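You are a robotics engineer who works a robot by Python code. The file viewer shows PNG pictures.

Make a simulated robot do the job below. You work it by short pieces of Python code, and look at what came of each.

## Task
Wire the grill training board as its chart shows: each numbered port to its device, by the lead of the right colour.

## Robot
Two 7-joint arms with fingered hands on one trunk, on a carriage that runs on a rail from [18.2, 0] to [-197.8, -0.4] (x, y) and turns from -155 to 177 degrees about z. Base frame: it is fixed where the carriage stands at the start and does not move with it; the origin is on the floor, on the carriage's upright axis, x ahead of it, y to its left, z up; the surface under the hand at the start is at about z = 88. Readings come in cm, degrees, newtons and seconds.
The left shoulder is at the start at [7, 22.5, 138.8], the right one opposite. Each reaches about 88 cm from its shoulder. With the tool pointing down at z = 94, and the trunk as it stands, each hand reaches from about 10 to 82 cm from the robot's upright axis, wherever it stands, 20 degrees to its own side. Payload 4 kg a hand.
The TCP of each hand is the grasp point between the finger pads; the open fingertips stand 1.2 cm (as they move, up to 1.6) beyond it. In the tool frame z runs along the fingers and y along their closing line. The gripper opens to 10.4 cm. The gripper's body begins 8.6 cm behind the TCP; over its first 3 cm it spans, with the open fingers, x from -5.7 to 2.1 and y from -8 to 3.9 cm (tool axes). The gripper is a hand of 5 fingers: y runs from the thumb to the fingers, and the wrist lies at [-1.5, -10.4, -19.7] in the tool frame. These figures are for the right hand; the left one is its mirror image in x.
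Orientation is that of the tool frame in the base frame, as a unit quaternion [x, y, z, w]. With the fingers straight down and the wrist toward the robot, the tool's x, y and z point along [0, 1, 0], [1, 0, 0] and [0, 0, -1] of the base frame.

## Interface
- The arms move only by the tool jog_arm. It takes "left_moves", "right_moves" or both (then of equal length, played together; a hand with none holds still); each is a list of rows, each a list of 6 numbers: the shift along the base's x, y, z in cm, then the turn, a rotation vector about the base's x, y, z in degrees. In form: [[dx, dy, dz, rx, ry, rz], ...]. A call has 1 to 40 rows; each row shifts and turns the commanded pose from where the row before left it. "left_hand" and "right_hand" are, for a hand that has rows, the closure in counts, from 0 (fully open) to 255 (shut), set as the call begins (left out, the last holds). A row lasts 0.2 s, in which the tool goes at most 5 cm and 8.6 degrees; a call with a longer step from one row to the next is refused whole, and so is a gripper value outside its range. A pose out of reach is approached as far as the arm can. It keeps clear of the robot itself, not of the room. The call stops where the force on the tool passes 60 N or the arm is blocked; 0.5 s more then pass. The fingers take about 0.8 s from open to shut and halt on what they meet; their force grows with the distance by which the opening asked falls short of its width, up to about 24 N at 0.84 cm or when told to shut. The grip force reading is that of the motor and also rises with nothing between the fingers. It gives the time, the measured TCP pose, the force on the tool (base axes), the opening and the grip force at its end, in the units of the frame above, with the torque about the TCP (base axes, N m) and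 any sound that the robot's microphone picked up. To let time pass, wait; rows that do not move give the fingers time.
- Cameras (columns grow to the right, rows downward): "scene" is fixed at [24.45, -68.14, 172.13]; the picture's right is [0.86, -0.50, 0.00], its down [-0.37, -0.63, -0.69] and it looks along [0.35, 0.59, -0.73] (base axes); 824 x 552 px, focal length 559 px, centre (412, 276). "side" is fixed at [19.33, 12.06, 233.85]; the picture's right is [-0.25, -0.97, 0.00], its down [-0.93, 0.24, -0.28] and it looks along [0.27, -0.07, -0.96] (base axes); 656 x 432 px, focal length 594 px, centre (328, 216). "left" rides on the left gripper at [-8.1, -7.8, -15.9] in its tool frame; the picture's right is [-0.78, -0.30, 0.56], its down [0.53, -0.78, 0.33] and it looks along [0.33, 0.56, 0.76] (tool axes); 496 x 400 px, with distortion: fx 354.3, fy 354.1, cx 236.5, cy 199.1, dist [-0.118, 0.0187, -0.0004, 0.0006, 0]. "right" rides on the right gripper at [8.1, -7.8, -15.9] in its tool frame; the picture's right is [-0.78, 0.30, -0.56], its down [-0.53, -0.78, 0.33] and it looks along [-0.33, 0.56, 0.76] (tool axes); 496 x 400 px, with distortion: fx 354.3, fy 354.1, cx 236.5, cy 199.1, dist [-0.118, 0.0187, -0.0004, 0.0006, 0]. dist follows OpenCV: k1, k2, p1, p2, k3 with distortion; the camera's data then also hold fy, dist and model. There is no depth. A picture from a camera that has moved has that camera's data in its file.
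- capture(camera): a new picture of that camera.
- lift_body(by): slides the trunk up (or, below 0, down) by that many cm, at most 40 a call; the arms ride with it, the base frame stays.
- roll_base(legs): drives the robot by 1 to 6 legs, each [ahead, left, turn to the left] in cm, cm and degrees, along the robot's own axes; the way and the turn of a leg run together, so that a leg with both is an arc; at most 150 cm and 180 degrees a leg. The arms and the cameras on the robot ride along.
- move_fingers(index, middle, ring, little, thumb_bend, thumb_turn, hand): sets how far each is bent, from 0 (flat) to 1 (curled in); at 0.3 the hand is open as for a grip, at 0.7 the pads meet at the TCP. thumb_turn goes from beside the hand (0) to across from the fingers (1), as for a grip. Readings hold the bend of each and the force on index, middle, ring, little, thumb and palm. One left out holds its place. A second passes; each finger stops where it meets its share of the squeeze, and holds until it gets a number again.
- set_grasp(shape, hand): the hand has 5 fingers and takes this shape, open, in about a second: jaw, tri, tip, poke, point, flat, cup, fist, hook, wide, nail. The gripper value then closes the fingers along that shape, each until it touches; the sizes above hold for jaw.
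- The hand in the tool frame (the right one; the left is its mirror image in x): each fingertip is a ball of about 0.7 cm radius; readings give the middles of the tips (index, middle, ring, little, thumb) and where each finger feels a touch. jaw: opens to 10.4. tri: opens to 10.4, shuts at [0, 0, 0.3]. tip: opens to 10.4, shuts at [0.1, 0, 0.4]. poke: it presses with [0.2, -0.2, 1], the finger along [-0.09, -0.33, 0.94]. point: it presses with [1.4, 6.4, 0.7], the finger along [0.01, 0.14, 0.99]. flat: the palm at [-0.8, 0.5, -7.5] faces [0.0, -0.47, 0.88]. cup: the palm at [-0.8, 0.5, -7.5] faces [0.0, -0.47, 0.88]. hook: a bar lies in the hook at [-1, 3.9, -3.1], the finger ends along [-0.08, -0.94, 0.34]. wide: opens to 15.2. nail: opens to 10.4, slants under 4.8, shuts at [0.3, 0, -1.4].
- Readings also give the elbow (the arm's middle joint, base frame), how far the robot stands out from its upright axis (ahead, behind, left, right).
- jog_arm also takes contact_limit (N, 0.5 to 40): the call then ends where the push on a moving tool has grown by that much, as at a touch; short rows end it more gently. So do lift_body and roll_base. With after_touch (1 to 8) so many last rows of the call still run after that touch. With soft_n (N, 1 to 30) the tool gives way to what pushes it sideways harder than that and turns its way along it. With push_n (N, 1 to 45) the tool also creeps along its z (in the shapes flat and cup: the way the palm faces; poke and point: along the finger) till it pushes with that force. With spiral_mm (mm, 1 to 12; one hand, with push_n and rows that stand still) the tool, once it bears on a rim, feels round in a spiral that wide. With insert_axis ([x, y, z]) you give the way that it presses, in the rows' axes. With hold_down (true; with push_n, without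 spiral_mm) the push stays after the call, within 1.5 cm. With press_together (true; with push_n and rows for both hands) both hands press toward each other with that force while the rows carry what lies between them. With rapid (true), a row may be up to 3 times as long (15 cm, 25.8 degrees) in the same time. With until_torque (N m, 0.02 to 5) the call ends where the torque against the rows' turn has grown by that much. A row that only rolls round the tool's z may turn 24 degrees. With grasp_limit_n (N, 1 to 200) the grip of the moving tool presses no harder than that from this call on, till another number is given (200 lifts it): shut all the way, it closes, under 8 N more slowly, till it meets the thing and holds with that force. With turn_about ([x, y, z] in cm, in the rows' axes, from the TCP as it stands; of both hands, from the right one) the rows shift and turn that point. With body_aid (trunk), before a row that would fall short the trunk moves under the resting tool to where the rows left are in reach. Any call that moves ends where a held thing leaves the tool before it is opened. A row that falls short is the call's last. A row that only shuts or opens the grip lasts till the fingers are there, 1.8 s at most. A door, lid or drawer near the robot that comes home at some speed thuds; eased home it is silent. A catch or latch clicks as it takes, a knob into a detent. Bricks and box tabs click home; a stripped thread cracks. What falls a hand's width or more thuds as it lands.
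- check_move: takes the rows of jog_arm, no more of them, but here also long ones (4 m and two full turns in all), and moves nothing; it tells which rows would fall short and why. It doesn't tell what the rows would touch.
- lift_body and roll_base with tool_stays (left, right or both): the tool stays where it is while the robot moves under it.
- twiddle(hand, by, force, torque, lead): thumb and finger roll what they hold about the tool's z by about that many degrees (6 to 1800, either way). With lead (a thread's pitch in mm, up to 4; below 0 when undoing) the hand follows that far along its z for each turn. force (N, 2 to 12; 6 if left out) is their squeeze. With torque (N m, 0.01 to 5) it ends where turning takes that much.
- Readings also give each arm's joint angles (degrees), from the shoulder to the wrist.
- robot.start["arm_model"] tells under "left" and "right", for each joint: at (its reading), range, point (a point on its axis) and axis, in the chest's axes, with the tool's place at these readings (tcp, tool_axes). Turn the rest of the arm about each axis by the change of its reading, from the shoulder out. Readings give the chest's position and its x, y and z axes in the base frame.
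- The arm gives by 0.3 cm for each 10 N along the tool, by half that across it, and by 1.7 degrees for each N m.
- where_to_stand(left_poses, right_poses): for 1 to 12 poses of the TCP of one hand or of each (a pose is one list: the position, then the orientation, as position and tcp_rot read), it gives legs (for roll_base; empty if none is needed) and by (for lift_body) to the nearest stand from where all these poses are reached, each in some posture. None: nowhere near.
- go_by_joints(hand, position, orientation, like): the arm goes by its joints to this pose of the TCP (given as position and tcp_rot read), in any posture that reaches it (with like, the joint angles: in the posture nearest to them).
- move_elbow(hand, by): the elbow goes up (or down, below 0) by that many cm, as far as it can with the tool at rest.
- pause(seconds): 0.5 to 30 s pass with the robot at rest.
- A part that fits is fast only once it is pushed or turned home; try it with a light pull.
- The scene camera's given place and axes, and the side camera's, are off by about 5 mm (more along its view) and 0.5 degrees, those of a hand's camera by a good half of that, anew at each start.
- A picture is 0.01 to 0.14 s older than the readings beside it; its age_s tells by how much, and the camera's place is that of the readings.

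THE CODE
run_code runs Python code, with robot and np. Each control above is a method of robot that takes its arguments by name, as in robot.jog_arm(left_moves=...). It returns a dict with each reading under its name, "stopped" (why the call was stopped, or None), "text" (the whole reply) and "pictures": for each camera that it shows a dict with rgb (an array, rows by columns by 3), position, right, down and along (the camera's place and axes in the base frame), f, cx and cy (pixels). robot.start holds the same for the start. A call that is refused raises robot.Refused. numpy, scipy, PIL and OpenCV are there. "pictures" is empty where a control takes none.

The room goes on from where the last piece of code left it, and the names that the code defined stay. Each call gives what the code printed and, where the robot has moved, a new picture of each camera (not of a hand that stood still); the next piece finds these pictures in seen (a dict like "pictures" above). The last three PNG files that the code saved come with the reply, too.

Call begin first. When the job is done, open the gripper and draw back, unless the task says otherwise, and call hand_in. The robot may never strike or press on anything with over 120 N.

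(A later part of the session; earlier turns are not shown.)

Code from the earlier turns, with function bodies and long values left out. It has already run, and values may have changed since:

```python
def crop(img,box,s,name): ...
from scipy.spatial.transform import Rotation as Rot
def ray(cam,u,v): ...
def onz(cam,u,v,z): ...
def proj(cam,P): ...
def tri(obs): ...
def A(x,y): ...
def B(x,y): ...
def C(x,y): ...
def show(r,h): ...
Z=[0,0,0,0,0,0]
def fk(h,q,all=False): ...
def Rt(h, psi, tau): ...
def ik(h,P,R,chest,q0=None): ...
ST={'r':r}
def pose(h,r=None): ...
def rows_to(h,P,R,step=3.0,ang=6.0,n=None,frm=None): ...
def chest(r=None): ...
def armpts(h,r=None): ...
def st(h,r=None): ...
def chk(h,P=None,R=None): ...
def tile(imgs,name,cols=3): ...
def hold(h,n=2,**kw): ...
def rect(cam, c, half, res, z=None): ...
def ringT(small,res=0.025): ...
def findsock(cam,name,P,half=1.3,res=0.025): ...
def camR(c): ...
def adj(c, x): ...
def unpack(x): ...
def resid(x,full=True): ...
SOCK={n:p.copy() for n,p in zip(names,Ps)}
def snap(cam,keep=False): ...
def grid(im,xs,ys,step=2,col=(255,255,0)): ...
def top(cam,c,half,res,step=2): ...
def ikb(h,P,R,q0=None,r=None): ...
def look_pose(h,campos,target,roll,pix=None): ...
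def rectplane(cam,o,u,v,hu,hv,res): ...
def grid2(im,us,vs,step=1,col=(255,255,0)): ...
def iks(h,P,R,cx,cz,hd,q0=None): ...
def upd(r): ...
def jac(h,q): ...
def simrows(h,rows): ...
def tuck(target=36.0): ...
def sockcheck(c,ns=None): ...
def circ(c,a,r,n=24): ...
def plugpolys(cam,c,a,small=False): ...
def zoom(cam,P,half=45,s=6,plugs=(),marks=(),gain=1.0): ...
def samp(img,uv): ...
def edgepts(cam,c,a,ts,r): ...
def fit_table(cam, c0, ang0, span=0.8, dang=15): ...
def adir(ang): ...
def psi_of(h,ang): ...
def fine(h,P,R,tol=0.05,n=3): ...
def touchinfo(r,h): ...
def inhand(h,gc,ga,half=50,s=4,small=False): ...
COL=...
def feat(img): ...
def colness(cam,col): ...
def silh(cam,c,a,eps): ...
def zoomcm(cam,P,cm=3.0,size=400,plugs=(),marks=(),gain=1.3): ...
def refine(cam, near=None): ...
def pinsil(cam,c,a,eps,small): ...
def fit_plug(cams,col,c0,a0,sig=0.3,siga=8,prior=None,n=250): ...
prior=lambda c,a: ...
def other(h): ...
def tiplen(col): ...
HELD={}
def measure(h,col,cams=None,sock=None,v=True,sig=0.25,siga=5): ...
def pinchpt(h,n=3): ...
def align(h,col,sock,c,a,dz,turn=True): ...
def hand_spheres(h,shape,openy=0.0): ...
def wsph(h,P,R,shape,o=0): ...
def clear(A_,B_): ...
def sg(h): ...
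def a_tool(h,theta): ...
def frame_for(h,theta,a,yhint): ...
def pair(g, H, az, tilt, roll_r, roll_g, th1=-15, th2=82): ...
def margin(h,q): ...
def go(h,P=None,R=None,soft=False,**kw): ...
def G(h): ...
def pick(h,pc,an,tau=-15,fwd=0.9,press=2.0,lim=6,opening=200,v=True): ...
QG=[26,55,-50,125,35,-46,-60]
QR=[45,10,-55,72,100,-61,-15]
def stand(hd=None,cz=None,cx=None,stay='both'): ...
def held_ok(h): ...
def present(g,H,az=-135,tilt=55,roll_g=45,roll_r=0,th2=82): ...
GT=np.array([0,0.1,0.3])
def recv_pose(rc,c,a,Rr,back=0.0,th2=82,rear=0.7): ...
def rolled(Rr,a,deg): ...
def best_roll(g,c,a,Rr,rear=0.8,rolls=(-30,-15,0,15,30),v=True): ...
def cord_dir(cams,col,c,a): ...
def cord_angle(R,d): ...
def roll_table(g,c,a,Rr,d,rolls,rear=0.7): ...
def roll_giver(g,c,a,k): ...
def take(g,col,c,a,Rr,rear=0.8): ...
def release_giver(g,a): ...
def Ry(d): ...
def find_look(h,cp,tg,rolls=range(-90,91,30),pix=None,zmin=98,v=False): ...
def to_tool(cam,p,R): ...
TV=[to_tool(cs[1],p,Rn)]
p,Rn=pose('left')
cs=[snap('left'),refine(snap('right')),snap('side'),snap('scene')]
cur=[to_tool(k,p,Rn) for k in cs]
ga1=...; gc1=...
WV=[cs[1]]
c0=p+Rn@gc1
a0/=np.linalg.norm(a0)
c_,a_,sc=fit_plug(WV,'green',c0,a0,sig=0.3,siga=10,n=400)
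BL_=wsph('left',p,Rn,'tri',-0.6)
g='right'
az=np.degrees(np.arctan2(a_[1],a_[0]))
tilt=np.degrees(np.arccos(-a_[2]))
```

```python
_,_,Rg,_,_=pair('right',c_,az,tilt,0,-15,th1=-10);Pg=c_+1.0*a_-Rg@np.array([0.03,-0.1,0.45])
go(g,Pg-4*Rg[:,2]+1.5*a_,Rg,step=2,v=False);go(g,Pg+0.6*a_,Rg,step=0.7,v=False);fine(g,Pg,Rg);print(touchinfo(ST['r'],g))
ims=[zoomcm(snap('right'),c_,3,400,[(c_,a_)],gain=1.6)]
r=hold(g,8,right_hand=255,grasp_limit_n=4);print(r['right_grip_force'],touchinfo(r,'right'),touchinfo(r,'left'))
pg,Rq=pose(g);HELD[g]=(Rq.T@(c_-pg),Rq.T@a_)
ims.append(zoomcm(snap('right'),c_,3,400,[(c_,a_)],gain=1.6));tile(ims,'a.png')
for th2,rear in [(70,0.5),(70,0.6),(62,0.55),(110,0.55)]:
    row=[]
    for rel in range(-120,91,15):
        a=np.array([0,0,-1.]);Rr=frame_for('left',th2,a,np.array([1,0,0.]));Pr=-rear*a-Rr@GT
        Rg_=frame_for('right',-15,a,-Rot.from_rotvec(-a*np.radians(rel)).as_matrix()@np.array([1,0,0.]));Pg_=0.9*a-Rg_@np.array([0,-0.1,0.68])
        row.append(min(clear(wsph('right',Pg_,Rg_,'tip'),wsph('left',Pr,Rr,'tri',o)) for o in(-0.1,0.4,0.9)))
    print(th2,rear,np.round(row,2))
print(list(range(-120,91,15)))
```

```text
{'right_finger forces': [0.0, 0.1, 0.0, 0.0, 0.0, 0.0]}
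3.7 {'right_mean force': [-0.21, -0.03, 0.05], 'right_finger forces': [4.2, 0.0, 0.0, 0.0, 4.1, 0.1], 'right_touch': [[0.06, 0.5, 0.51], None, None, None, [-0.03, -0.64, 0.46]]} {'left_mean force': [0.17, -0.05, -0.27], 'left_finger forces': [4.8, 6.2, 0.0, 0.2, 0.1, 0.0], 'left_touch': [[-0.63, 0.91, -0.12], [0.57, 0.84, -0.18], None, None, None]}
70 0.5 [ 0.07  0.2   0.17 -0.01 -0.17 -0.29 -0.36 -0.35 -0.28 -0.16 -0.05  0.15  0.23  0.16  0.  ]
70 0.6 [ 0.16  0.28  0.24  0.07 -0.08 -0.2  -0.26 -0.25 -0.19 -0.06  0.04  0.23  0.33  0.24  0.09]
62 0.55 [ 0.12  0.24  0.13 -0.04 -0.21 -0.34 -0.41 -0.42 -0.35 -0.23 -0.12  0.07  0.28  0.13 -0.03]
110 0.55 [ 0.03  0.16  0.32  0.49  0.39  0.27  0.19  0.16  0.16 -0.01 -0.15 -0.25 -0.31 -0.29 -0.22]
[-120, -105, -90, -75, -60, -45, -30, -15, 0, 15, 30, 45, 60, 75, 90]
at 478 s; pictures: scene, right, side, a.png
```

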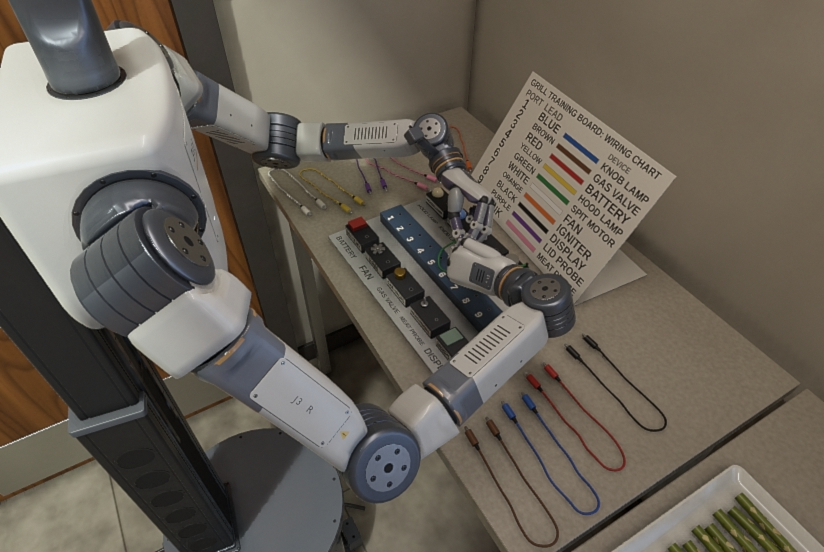

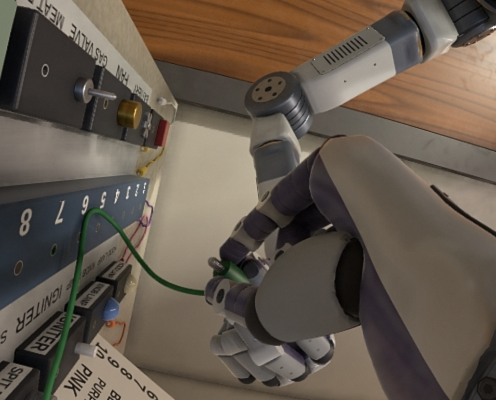

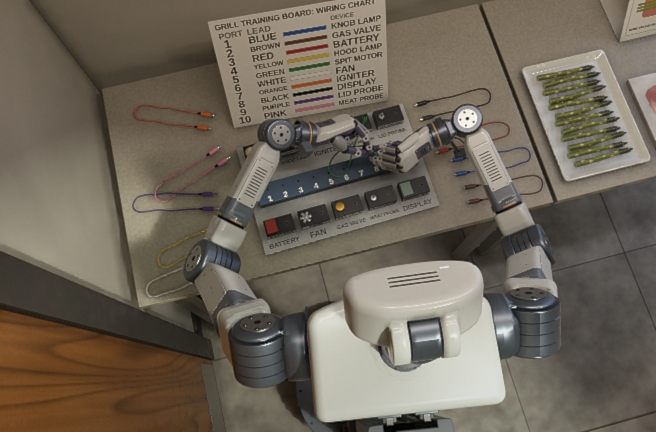

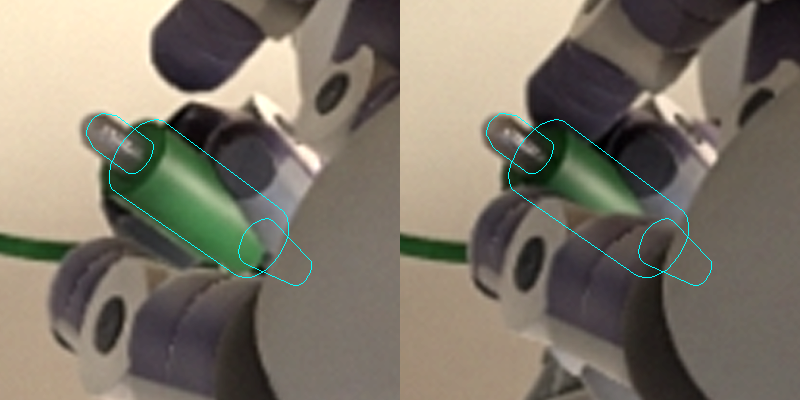

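```python
r=hold(g,3,right_hand=255,grasp_limit_n=9);print(r['right_grip_force'],touchinfo(r,'right'),touchinfo(r,'left'))
for k in range(8):
    r=upd(robot.jog_arm(left_moves=[[*map(float,-0.2*a_),0,0,0],Z]));print(k,r['left_finger forces'],r['right_finger forces'],r['right_contact_force'],r.get('right_touch'))
    if max(r['left_finger forces'])<0.5: break
r=hold(g,2,right_hand=255,grasp_limit_n=4)
tile([zoomcm(snap(n),c_,3,400,[(c_,a_)],gain=1.6) for n in['right','left','side']],'a.png')
```

```text
9.2 {'right_mean force': [0.13, -0.11, 0.58], 'right_finger forces': [8.7, 0.0, 0.1, 0.0, 8.4, 0.0], 'right_touch': [[0.1, 0.47, 0.35], None, None, None, [-0.02, -0.71, 0.44]]} {'left_mean force': [-0.08, 0.13, -0.61], 'left_finger forces': [5.0, 6.1, 0.0, 0.0, 0.0, 0.0], 'left_touch': [[-0.69, 0.92, -0.13], [0.46, 0.92, -0.22], None, None, None]}
0 [4.6, 6.0, 0.0, 0.1, 0.0, 0.0] [8.9, 0.0, 0.0, 0.0, 8.5, 0.0] [1.3, 0.2, 1.8] [[0.14, 0.5, 0.46], None, None, None, [0.07, -0.78, 0.44]]
1 [6.1, 6.9, 0.0, 0.1, 4.7, 0.0] [8.3, 0.0, 0.0, 0.0, 8.6, 0.0] [2.1, 1.5, 3.7] [[0.08, 0.45, 0.53], None, None, None, [-0.02, -0.65, 0.41]]
2 [0.0, 4.6, 0.0, 0.0, 4.9, 0.0] [8.1, 0.0, 0.0, 0.0, 8.8, 0.0] [2.7, 1.9, 4.7] [[0.06, 0.46, 0.53], None, None, None, [-0.07, -0.76, 0.39]]
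3 [0.0, 4.8, 0.0, 0.1, 0.0, 0.0] [8.6, 0.0, 0.0, 0.1, 9.2, 0.0] [0.6, -1.8, -0.1] [[0.06, 0.55, 0.56], None, None, None, [0.1, -0.71, 0.43]]
4 [0.0, 0.3, 0.0, 0.0, 0.1, 0.0] [8.8, 0.1, 0.0, 0.0, 8.9, 0.1] [-0.1, -0.2, 0.0] [[0.11, 0.53, 0.51], None, None, None, [0.03, -0.7, 0.32]]
at 484 s; pictures: scene, left, side, a.png
```

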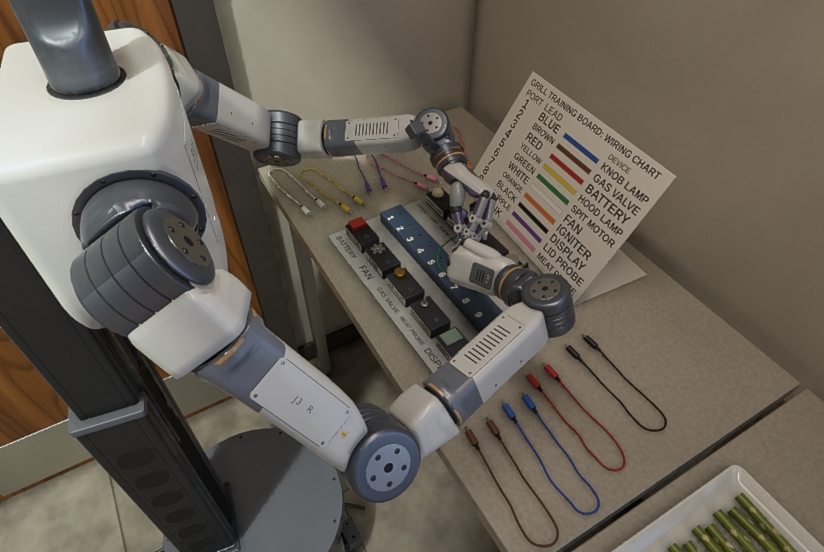

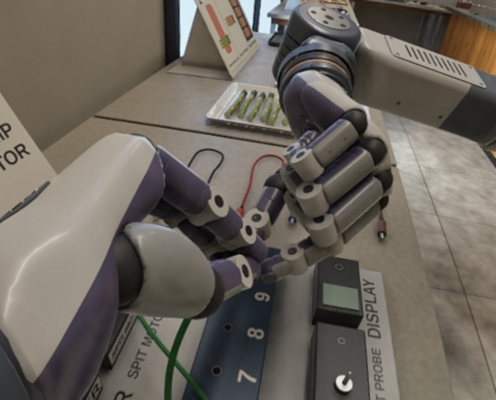

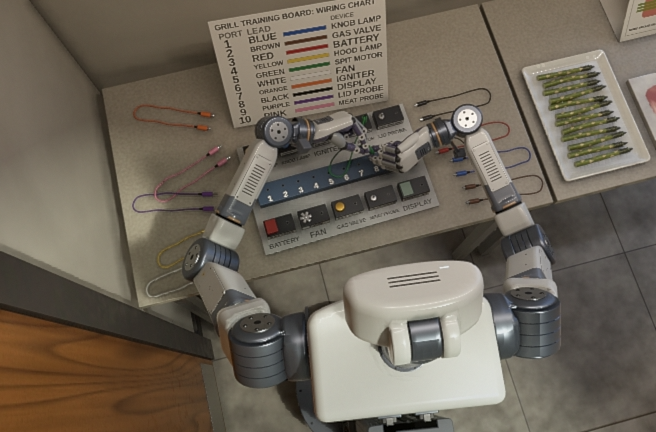

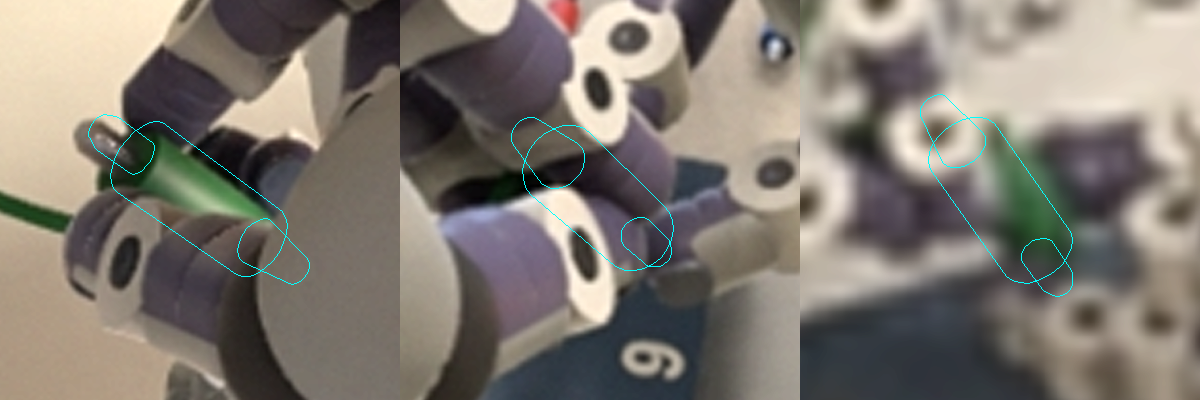

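```python
r=upd(robot.move_fingers(thumb_bend=0.5,hand='left'));print(r['left_finger forces'],r['right_finger forces'])
p,Rn=pose('left');go('left',p-3.5*a_,None,step=0.5,v=False);print(ST['r']['left_finger forces'],ST['r']['right_finger forces'])
upd(robot.set_grasp(shape='tri',hand='left'));hold('left',5,left_hand=180)
go('left',p-5*a_,None,step=1,v=False)
c_,a_,tip,ims=measure('right','green',['left','right','side'],sig=0.3,siga=8)
cs=[snap(n) for n in['left','right','side','scene']]
d,sc=cord_dir(cs,'green',c_,a_);print(d,sc,'in receiver',pose('left')[1].T@d,cord_angle(pose('left')[1],d))
b=c_-2.3*a_
tile([zoomcm(k,c_,5,400,[(c_,a_)],[b+t*d for t in(1,2,3,4)]) for k in cs],'a.png',4)
```

```text
[0.0, 0.3, 0.0, 0.1, 0.1, 0.0] [4.8, 0.0, 0.1, 0.0, 4.5, 0.0]
[0.0, 0.0, 0.1, 0.1, 0.1, 0.0] [4.6, 0.1, 0.0, 0.0, 4.6, 0.0]
meas tip [ 68.17 -12.18 101.25] axis [-0.45 -0.41 -0.8 ]  [[14.9, 3.4, 1.6], [7.9, 7.6, 0.1], [14.5, 4.6, 3.1]] nref [3, 4, None] tool [-0.94 -0.18  0.57] [ 0.98  0.   -0.2 ] gf 4.2
[ 0.09  0.41 -0.91] 0.29 in receiver [ 0.77 -0.54  0.35] (np.float64(-35.182739984370436), np.float64(69.48697458776795))
at 493 s; pictures: scene, left, side, a.png
```

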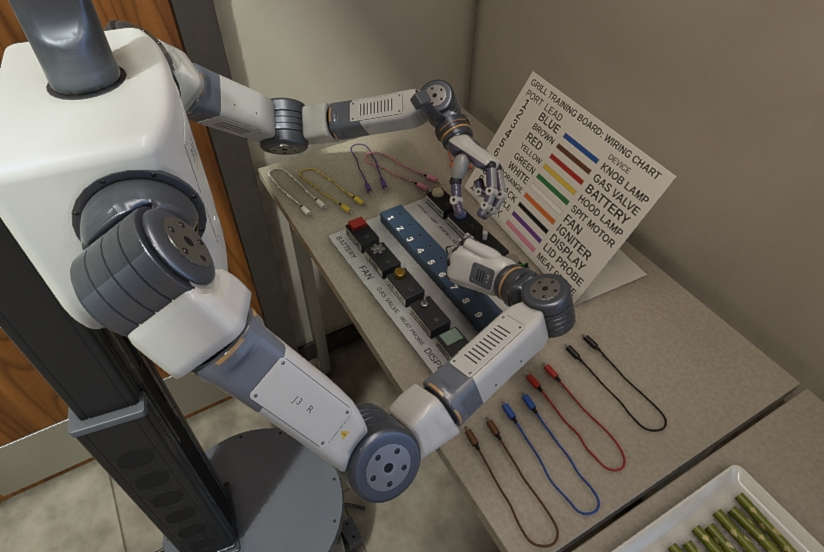

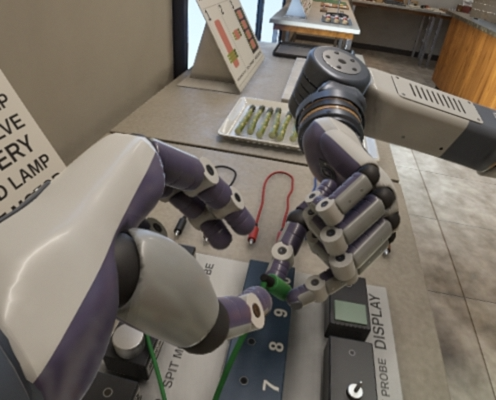

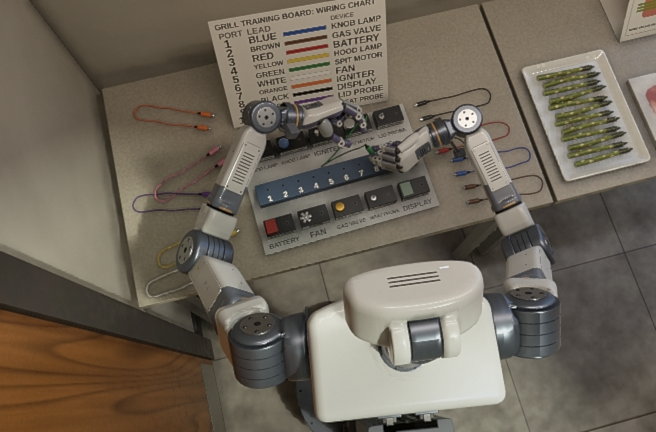

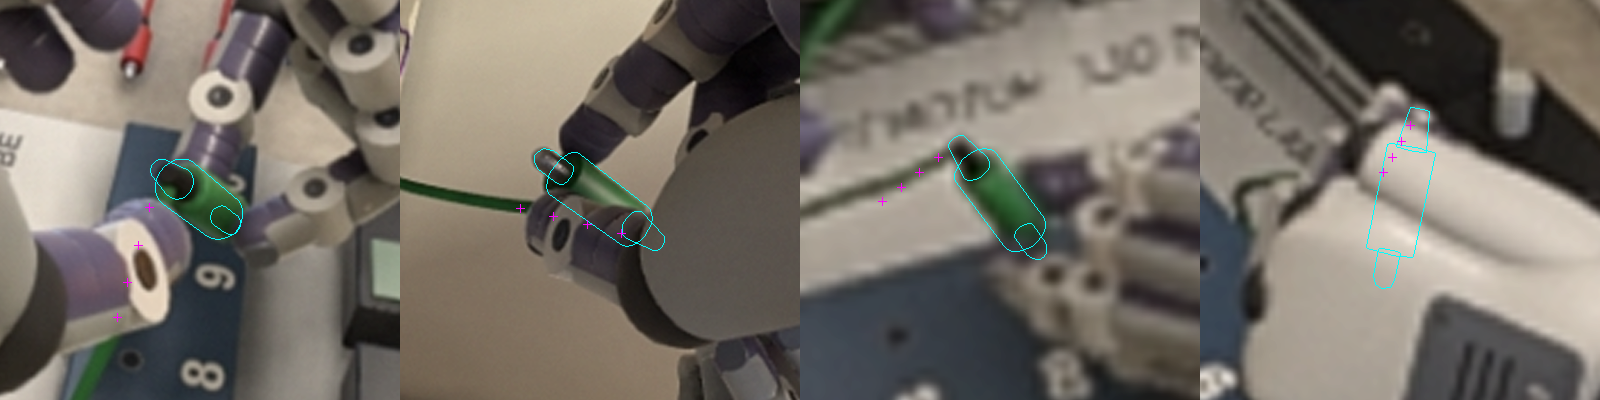

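```python
TH2,REAR=68,0.55
def recv_pose(rc,c,a,Rr,back=0.0,th2=None,rear=None):
    R=frame_for(rc,th2 or TH2,a,Rr[:,1]);return c-((REAR if rear is None else rear)+back)*a-R@GT,R
def take(g,col,c,a,Rr,rear=None):
    rc=other(g);P,R=recv_pose(rc,c,a,Rr,rear=rear)
    print('clr %.2f'%min(clear(wsph(g,*pose(g),'tip'),wsph(rc,P,R,'tri',o)) for o in(-0.1,0.4,0.9)))
    go(rc,P-1.5*R[:,2],R,step=1.0,v=False);go(rc,P,R,step=0.5,v=False);fine(rc,P,R)
    ims=[zoomcm(snap(rc),c,3,330,[(c,a,col in('purple','pink'))])]
    r=hold(rc,7,**{rc+'_hand':255},grasp_limit_n=6);t=r.get(rc+'_touch');print('closed',r[rc+'_finger forces'],t,'giver',r[g+'_finger forces'])
    ims.append(zoomcm(snap(rc),c,3,330))
    p,Rn=pose(rc);HELD[rc]=(Rn.T@(c-p),Rn.T@a)
    ok=bool(t and all(t[i] is not None for i in(0,1,4)) and abs(t[0][1]-t[1][1])<0.35)
    return ok,ims
def release_giver(g,a):
    rc=other(g);r=hold(g,4,**{g+'_hand':195});print('released',r[rc+'_grip_force'],r[rc+'_finger forces'],r.get(rc+'_touch'))
    p,Rn=pose(g);go(g,p-3*Rn[:,2]+1.5*a,None,step=1,v=False)
    go(g,p-7*Rn[:,2]+2*a,None,step=2,v=False);r=ST['r'];print('held',r[rc+'_grip_force'],r[rc+'_finger forces'],r.get(rc+'_touch'))
Rr=pose('left')[1];roll_table('right',c_,a_,Rr,d,[-10,0,10,20],rear=REAR)
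Rr2=rolled(Rr,a_,8);P,R=recv_pose('left',c_,a_,Rr2);go('left',P-3*R[:,2],R,step=1.5,v=False)
c_,a_,tip,ims=measure('right','green',['left','right','side'],sig=0.15,siga=4);tile(ims,'a.png')
```

```text
-10 clr -0.10 cord -33 [ 58.  30. -69. 100.  63. -55.  23.] 0.0 [ 56.27  32.28 117.52]
0 clr -0.01 cord -46 [ 54.  30. -64.  99.  69. -51.   7.] 0.0 [ 54.96  32.87 115.71]
10 clr 0.10 cord -58 [ 49.  30. -59.  97.  76. -50. -10.] 0.0 [ 53.72  32.93 113.93]
20 clr 0.26 cord -68 [ 45.  28. -53.  94.  85. -52. -29.] 0.0 [ 52.53  32.27 112.05]
meas tip [ 68.14 -12.27 101.25] axis [-0.45 -0.44 -0.78]  [[12.6, 2.7, 3.1], [7.8, 7.8, -0.0], [15.2, 4.2, 3.2]] nref [4, 4, None] tool [-0.89 -0.19  0.56] [ 0.97 -0.01 -0.23] gf 3.9
at 495 s; pictures: scene, left, side, a.png
```

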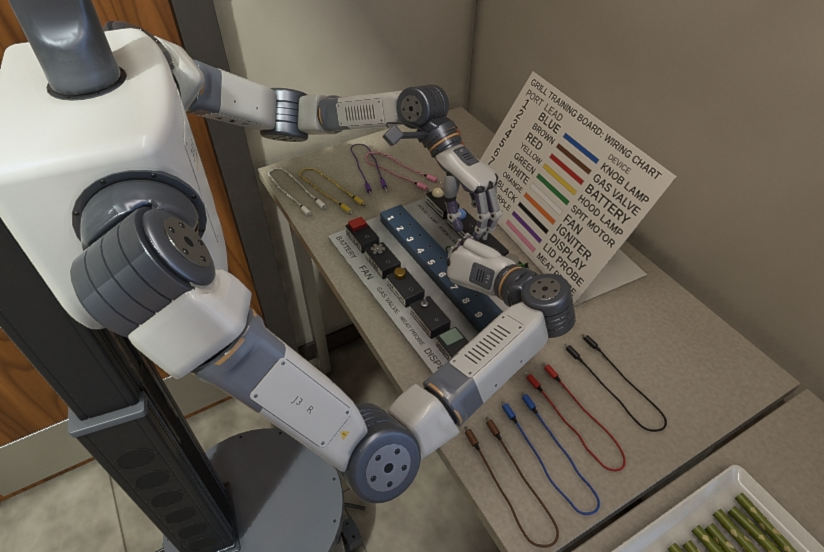

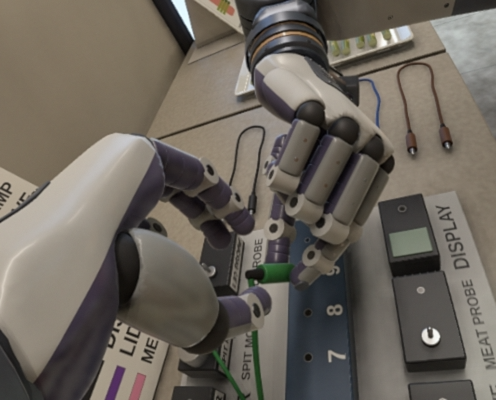

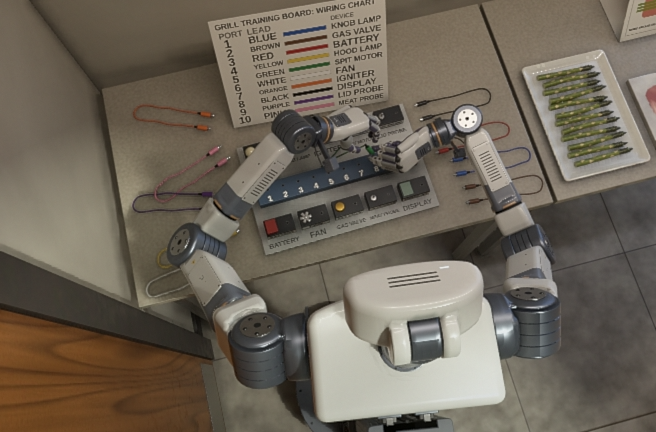

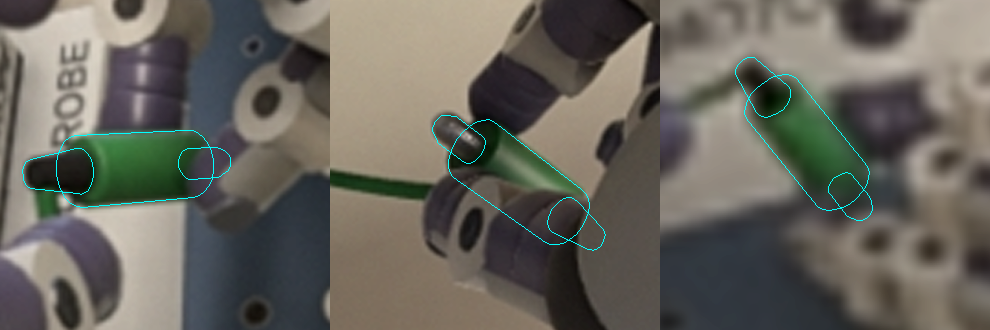

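```python
ok,ims=take('right','green',c_,a_,Rr2);print(ok)
if ok:
    release_giver('right',a_)
    c_,a_,tip,im2=measure('left','green',['left','right'],sig=0.2,siga=7);ims+=im2;print(touchinfo(ST['r'],'left'))
tile(ims,'a.png',4)
```

```text
clr 0.09
closed [4.5, 2.7, 0.1, 0.0, 4.4, 0.1] [[-0.47, 0.5, 0.81], [0.52, 0.46, 0.15], None, None, [-0.09, -0.64, 0.34]] giver [4.2, 0.1, 0.1, 0.1, 4.8, 0.0]
True
released 4.0 [2.7, 2.5, 0.0, 0.0, 4.1, 0.0] [[-0.5, 0.34, 0.62], [0.52, 0.3, 0.22], None, None, [-0.04, -0.66, 0.35]]
held 5.1 [2.9, 1.9, 0.1, 0.1, 4.9, 0.1] [[-0.52, 0.37, 0.65], [0.43, 0.44, 0.27], None, None, [-0.01, -0.64, 0.27]]
meas tip [ 68.34 -12.09 101.1 ] axis [-0.4  -0.39 -0.83]  [[10.4, 5.7, 1.0], [8.5, 5.9, 0.4]] nref [6, 4] tool [-0.31  0.    0.77] [-0.3  -0.04  0.95] gf 3.2
{'left_mean force': [0.4, 0.02, -0.25], 'left_finger forces': [2.7, 1.8, 0.1, 0.0, 4.3, 0.1], 'left_touch': [[-0.53, 0.36, 0.62], [0.6, 0.38, 0.22], None, None, [-0.04, -0.59, 0.35]]}
at 507 s; pictures: scene, right, left, side, a.png
```

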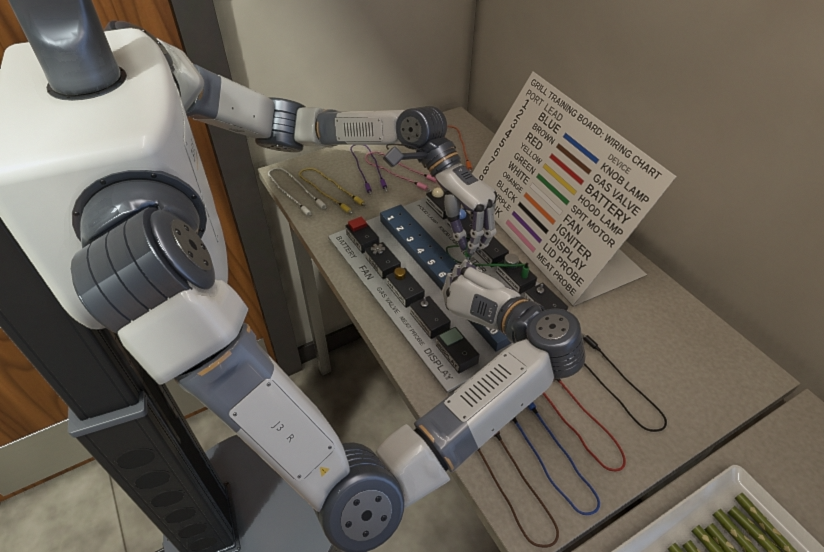

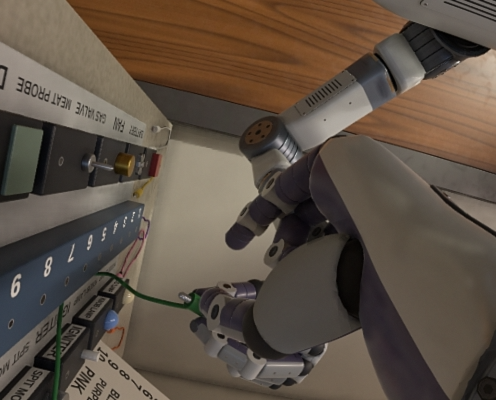

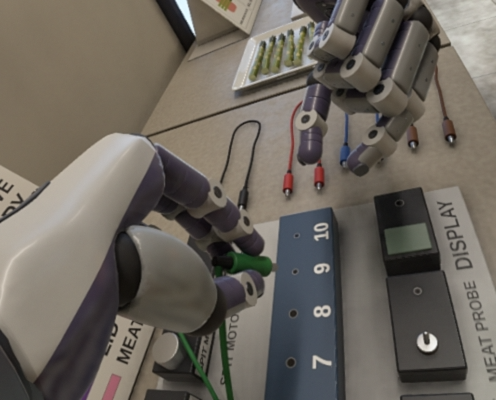

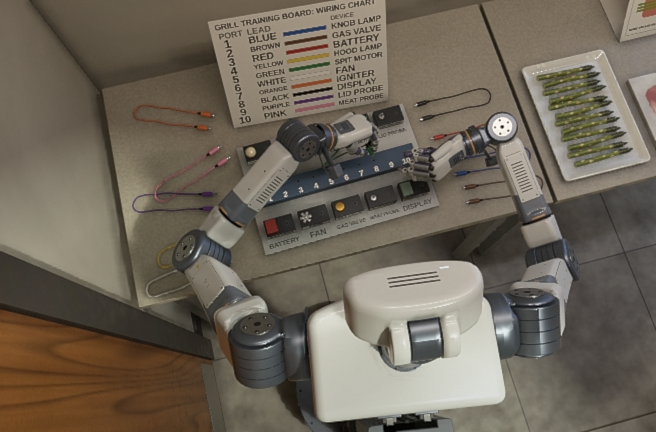

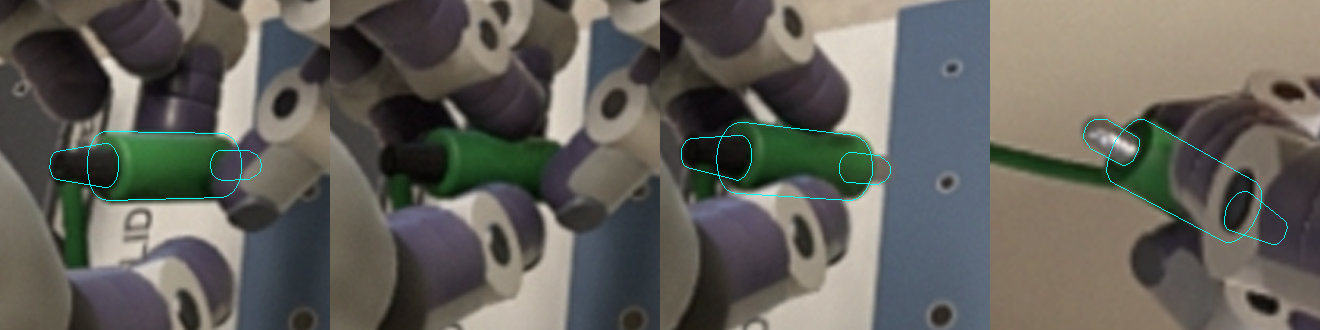

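```python
def ins_R(h,psi):
    ga=HELD[h][1];y=np.array([np.cos(np.radians(psi)),sg(h)*np.sin(np.radians(psi)),0]);a=np.array([0,0,-1.])
    yt=np.array([0,1.,0])-ga*ga[1];yt/=np.linalg.norm(yt)
    return np.stack([a,y,np.cross(a,y)],1)@np.stack([ga,yt,np.cross(ga,yt)],1).T
def go_plug(h,c,R,**kw): return go(h,np.array(c,float)-R@HELD[h][0],R,**kw)
def board(name='b.png',extra=()):
    tile([top(snap('side'),(72,-4,92),(20,30),0.075,4),top(snap('scene'),(72,-4,92),(20,30),0.075,4)]+list(extra),name,2)
go('right',(62,-34,108),Rt('right',80,-25),v=False)
R=ins_R('left',15);Rp=Ry(-15)@R
go_plug('left',(76,-4,113),Rp,step=2,ang=5,v=False)
go_plug('left',(84,2,112),Rp,step=2,v=False);hold('left')
go_plug('left',(82,3,107),R,step=1.5,v=False)
go_plug('left',(76,1,104),R,step=1.5,v=False)
go_plug('left',SOCK['p5']+[0,0,6],R,step=1.5);held_ok('left')
```

```text
left p [69.96 -1.25 98.92] z [ 0.11  0.28 -0.95] y [ 0.97 -0.26  0.04] F [-0.5, -0.5, 0.2] w 0.36 gf 4.1 q [40.8, 19.3, -62.2, 109.7, 3.8, -100.8, 48.0] elb [51.26, 27.2, 108.65] stop: None
left gf 4.1 touch [[-0.56, 0.41, 0.47], [0.64, 0.34, 0.31], None, None, [0.11, -0.65, 0.36]]
at 524 s; pictures: scene, right, left, side
```

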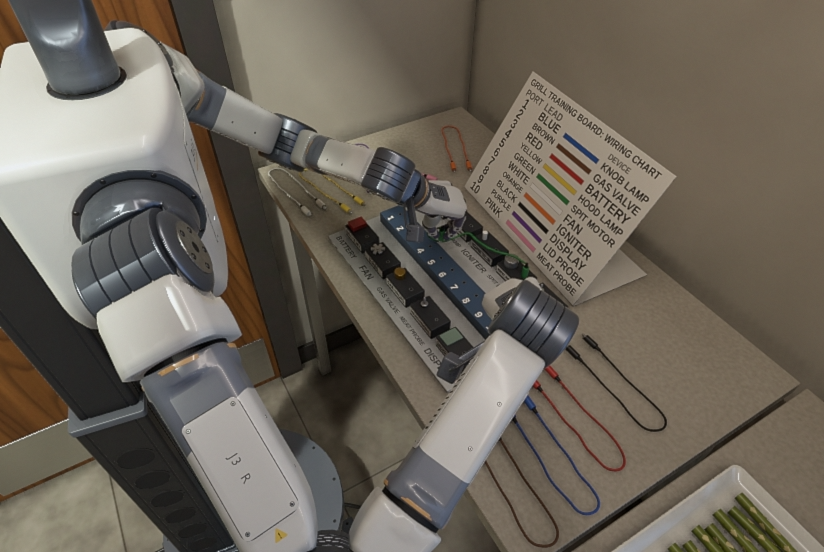

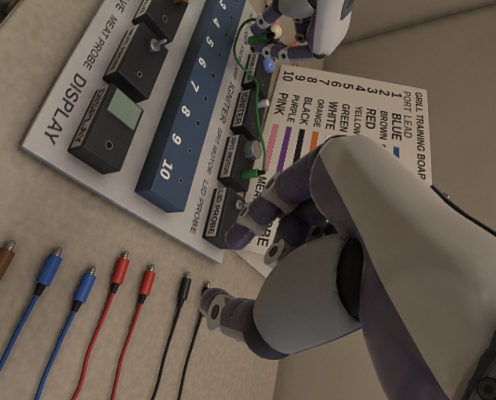

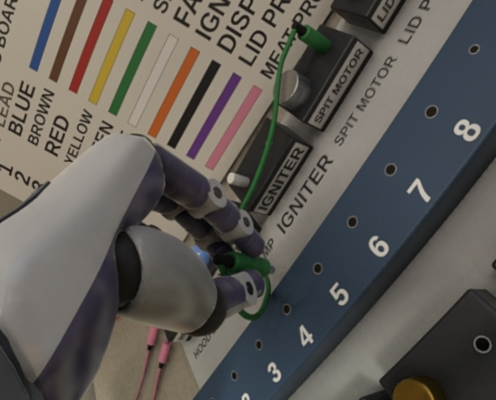

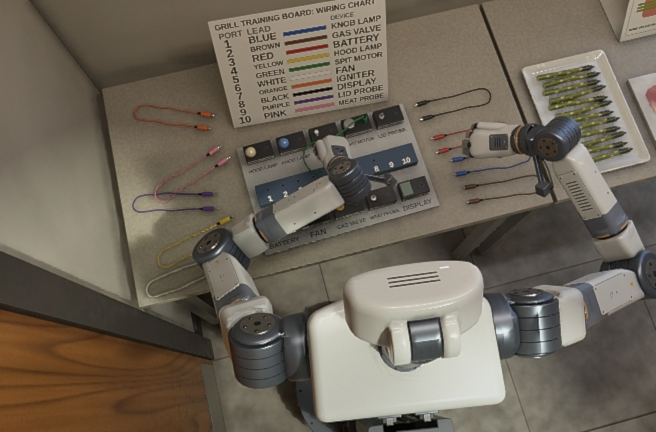

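```python
def path_clear(h,P,R,shape_h='tip',shape_o='tri',n=8):
    pr,Rq=pose(h);B_=wsph(other(h),*pose(other(h)),shape_o,0.3);w=Rot.from_matrix(R@Rq.T).as_rotvec()
    return min(clear(wsph(h,pr+(np.array(P)-pr)*t,Rot.from_rotvec(w*t).as_matrix()@Rq,shape_h,0.6),B_) for t in np.linspace(0,1,n))
b=find_look('right',(60,-36,106),SOCK['p5']+[0,0,2],rolls=range(-60,31,30),pix=(130,150),zmin=99);print(b[0],b[1],path_clear('right',b[1],b[2]))
go('right',b[1],b[2],v=False)
h='left';p,Rn=pose(h);align(h,'green','p5',p+Rn@HELD[h][0],Rn@HELD[h][1],1.2)
H0=HELD[h];c1,a1,t1,im1=measure(h,'green',['left'],'p5',sig=0.2,siga=6);HELD[h]=H0
c_,a_,tip,ims=measure(h,'green',['left','right'],'p5',sig=0.2,siga=6);tile(im1+ims,'a.png')
```

```text
4.123884608210731 [ 71.51 -20.91 103.72] 10.379469736390874
meas tip [69.81 -1.27 93.46] axis [-0.12  0.02 -0.99] ('off', array([-0.21,  0.18,  1.46])) [[11.4, 1.6, 0.4]] nref [9] tool [-0.11  0.    0.55] [-0.31 -0.17  0.94] gf 4.3
meas tip [70.08 -0.99 93.21] axis [-0.01  0.13 -0.99] ('off', array([0.06, 0.46, 1.21])) [[11.2, 1.6, 1.5], [14.1, 4.3, 2.3]] nref [9, 5] tool [-0.15 -0.    0.8 ] [-0.19 -0.09  0.98] gf 4.6
at 531 s; pictures: scene, right, left, side, a.png
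```

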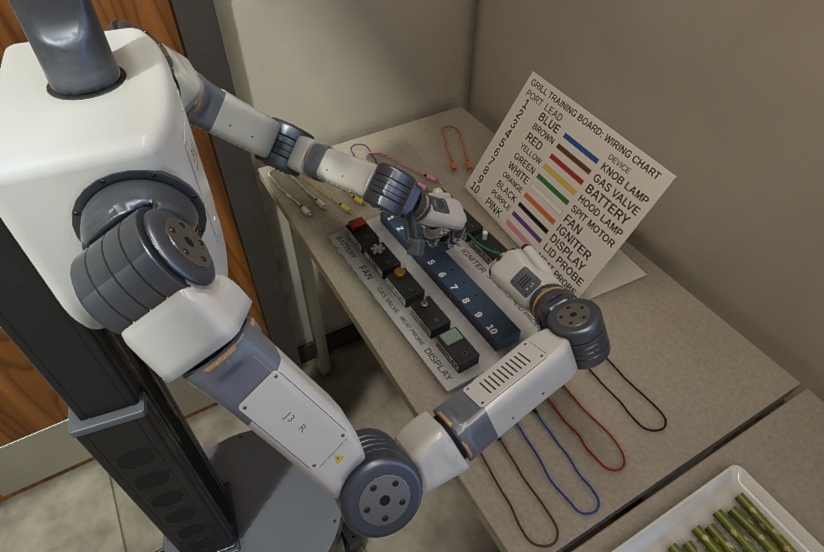

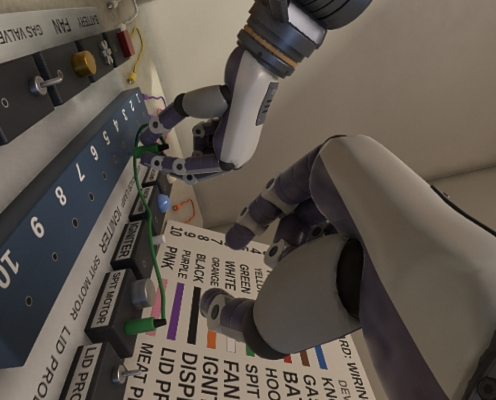

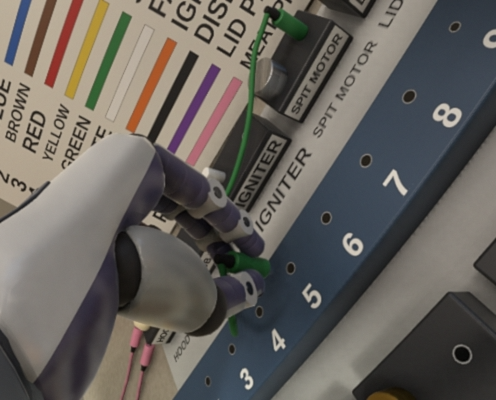

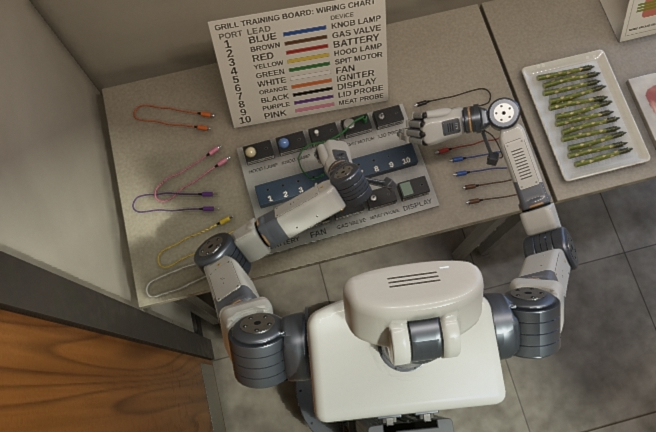

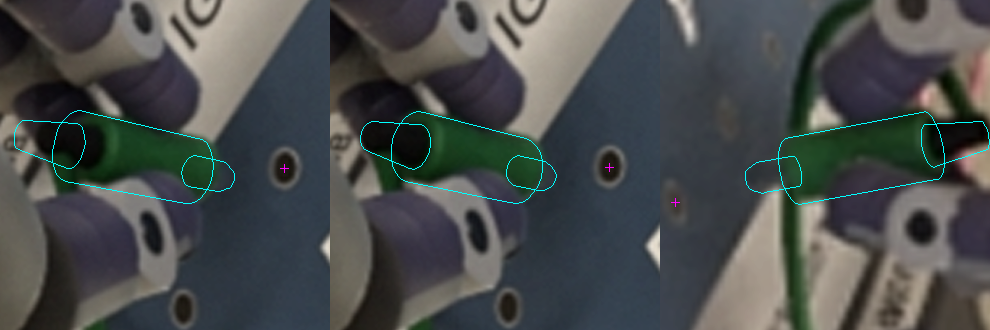

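```python
import inspect,time
print(SOCK); print(COL)
st('left'); st('right')
```

```text
{'p1': array([69.46, 14.51, 92.  ]), 'p2': array([69.59, 10.52, 92.  ]), 'p3': array([69.74,  6.53, 92.  ]), 'p4': array([69.88,  2.53, 92.  ]), 'p5': array([70.02, -1.45, 92.  ]), 'p6': array([70.16, -5.44, 92.  ]), 'p7': array([70.31, -9.44, 92.  ]), 'p8': array([ 70.45, -13.43,  92.  ]), 'p9': array([ 70.59, -17.42,  92.  ]), 'p10': array([ 70.74, -21.41,  92.  ]), 'hood': array([80.52, 12.41, 92.  ]), 'knob': array([80.83,  3.63, 92.  ]), 'ign': array([81.15, -5.15, 92.  ]), 'spit': array([ 81.46, -13.93,  92.  ]), 'lid': array([ 81.76, -22.72,  92.  ]), 'bat': array([59.87, 11.66, 92.  ]), 'fan': array([60.18,  2.89, 92.  ]), 'gas': array([60.49, -5.89, 92.  ]), 'meat': array([ 60.81, -14.67,  92.  ]), 'disp': array([ 61.12, -23.47,  92.  ])}
{'green': (45, 95, 45), 'red': (150, 40, 35), 'blue': (50, 75, 135), 'brown': (95, 55, 40), 'yellow': (160, 130, 40), 'orange': (165, 75, 30), 'purple': (85, 40, 110), 'pink': (180, 105, 115), 'white': (190, 185, 170), 'black': (35, 32, 30)}
left p [70.04 -1.37 96.25] z [ 0.12  0.28 -0.95] y [ 0.97 -0.26  0.04] F [-0.1, -0.2, -0.8] w 0.36 gf 4.6 q [39.0, 19.2, -63.7, 107.0, 1.5, -97.5, 49.0] elb [50.31, 27.67, 107.97] stop: None
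right p [ 71.38 -20.84 103.75] z [ 0.52  0.54 -0.67] y [-0.34  0.84  0.41] F [-0.2, 0.0, 0.3] w 2.41 gf 0.0 q [28.9, 29.8, -19.3, 83.9, 105.3, -77.6, -112.0] elb [34.42, -42.15, 107.84] stop: None
at 531 s; pictures: none, as the robot has not moved
```

```python
print(GT,QG,QR)
align('left','green','p5',c_,a_,0.45)
c_,a_,tip,ims=measure('left','green',['left','right'],'p5')
tile(ims,'m.png')
```

```text
[0.  0.1 0.3] [26, 55, -50, 125, 35, -46, -60] [45, 10, -55, 72, 100, -61, -15]
meas tip [69.83 -1.5  92.54] axis [-0.02 -0.01 -1.  ] ('off', array([-0.19, -0.05,  0.54])) [[9.9, 3.4, 1.4], [14.1, 2.9, 2.6]] nref [8, 5] tool [-0.04 -0.14  0.67] [-0.21 -0.1   0.97] gf 3.9
at 533 s; pictures: scene, left, side, m.png
```

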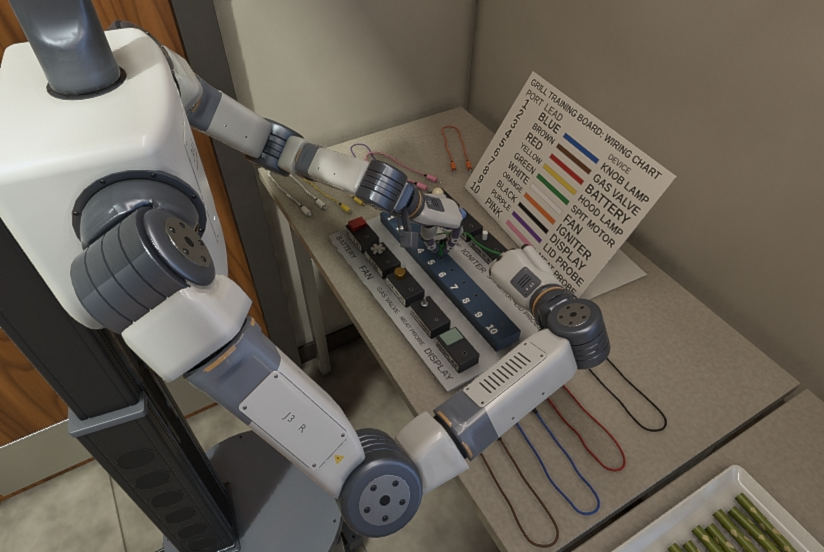

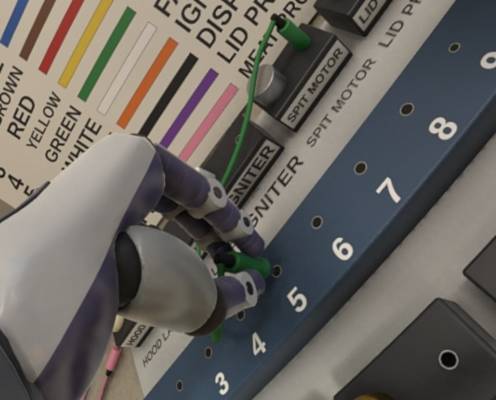

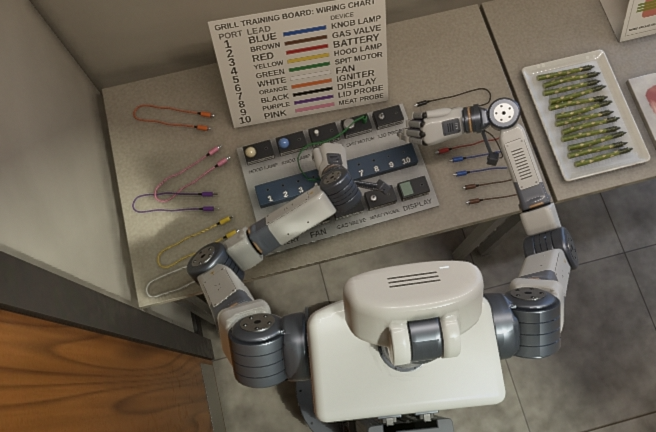

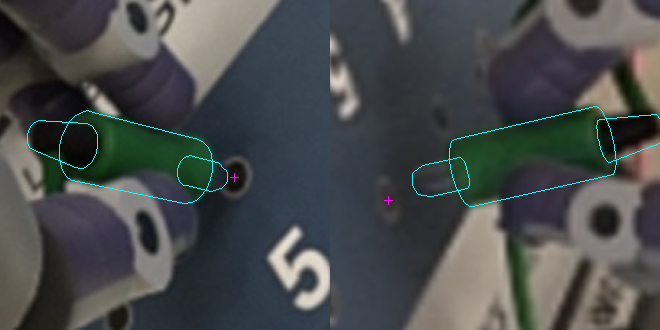

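```python
align('left','green','p5',c_,a_,0.2)
c_,a_,tip,ims=measure('left','green',['left','right'],'p5')
tile(ims,'m.png')
print(touchinfo(ST['r'],'left'))
```

```text
meas tip [70.14 -1.49 92.13] axis [ 0.02  0.01 -1.  ] ('off', array([ 0.12, -0.04,  0.13])) [[10.2, 3.6, 1.3], [14.5, 2.9, 2.8]] nref [8, 5] tool [-0.08 -0.06  0.77] [-0.19 -0.09  0.98] gf 4.3
{'left_mean force': [-0.55, 0.36, 0.93], 'left_finger forces': [2.8, 2.3, 0.0, 0.1, 3.8, 0.0], 'left_touch': [[-0.51, 0.36, 0.46], [0.6, 0.39, 0.28], None, None, [0.07, -0.58, 0.29]]}
at 535 s; pictures: scene, left, side, m.png
```

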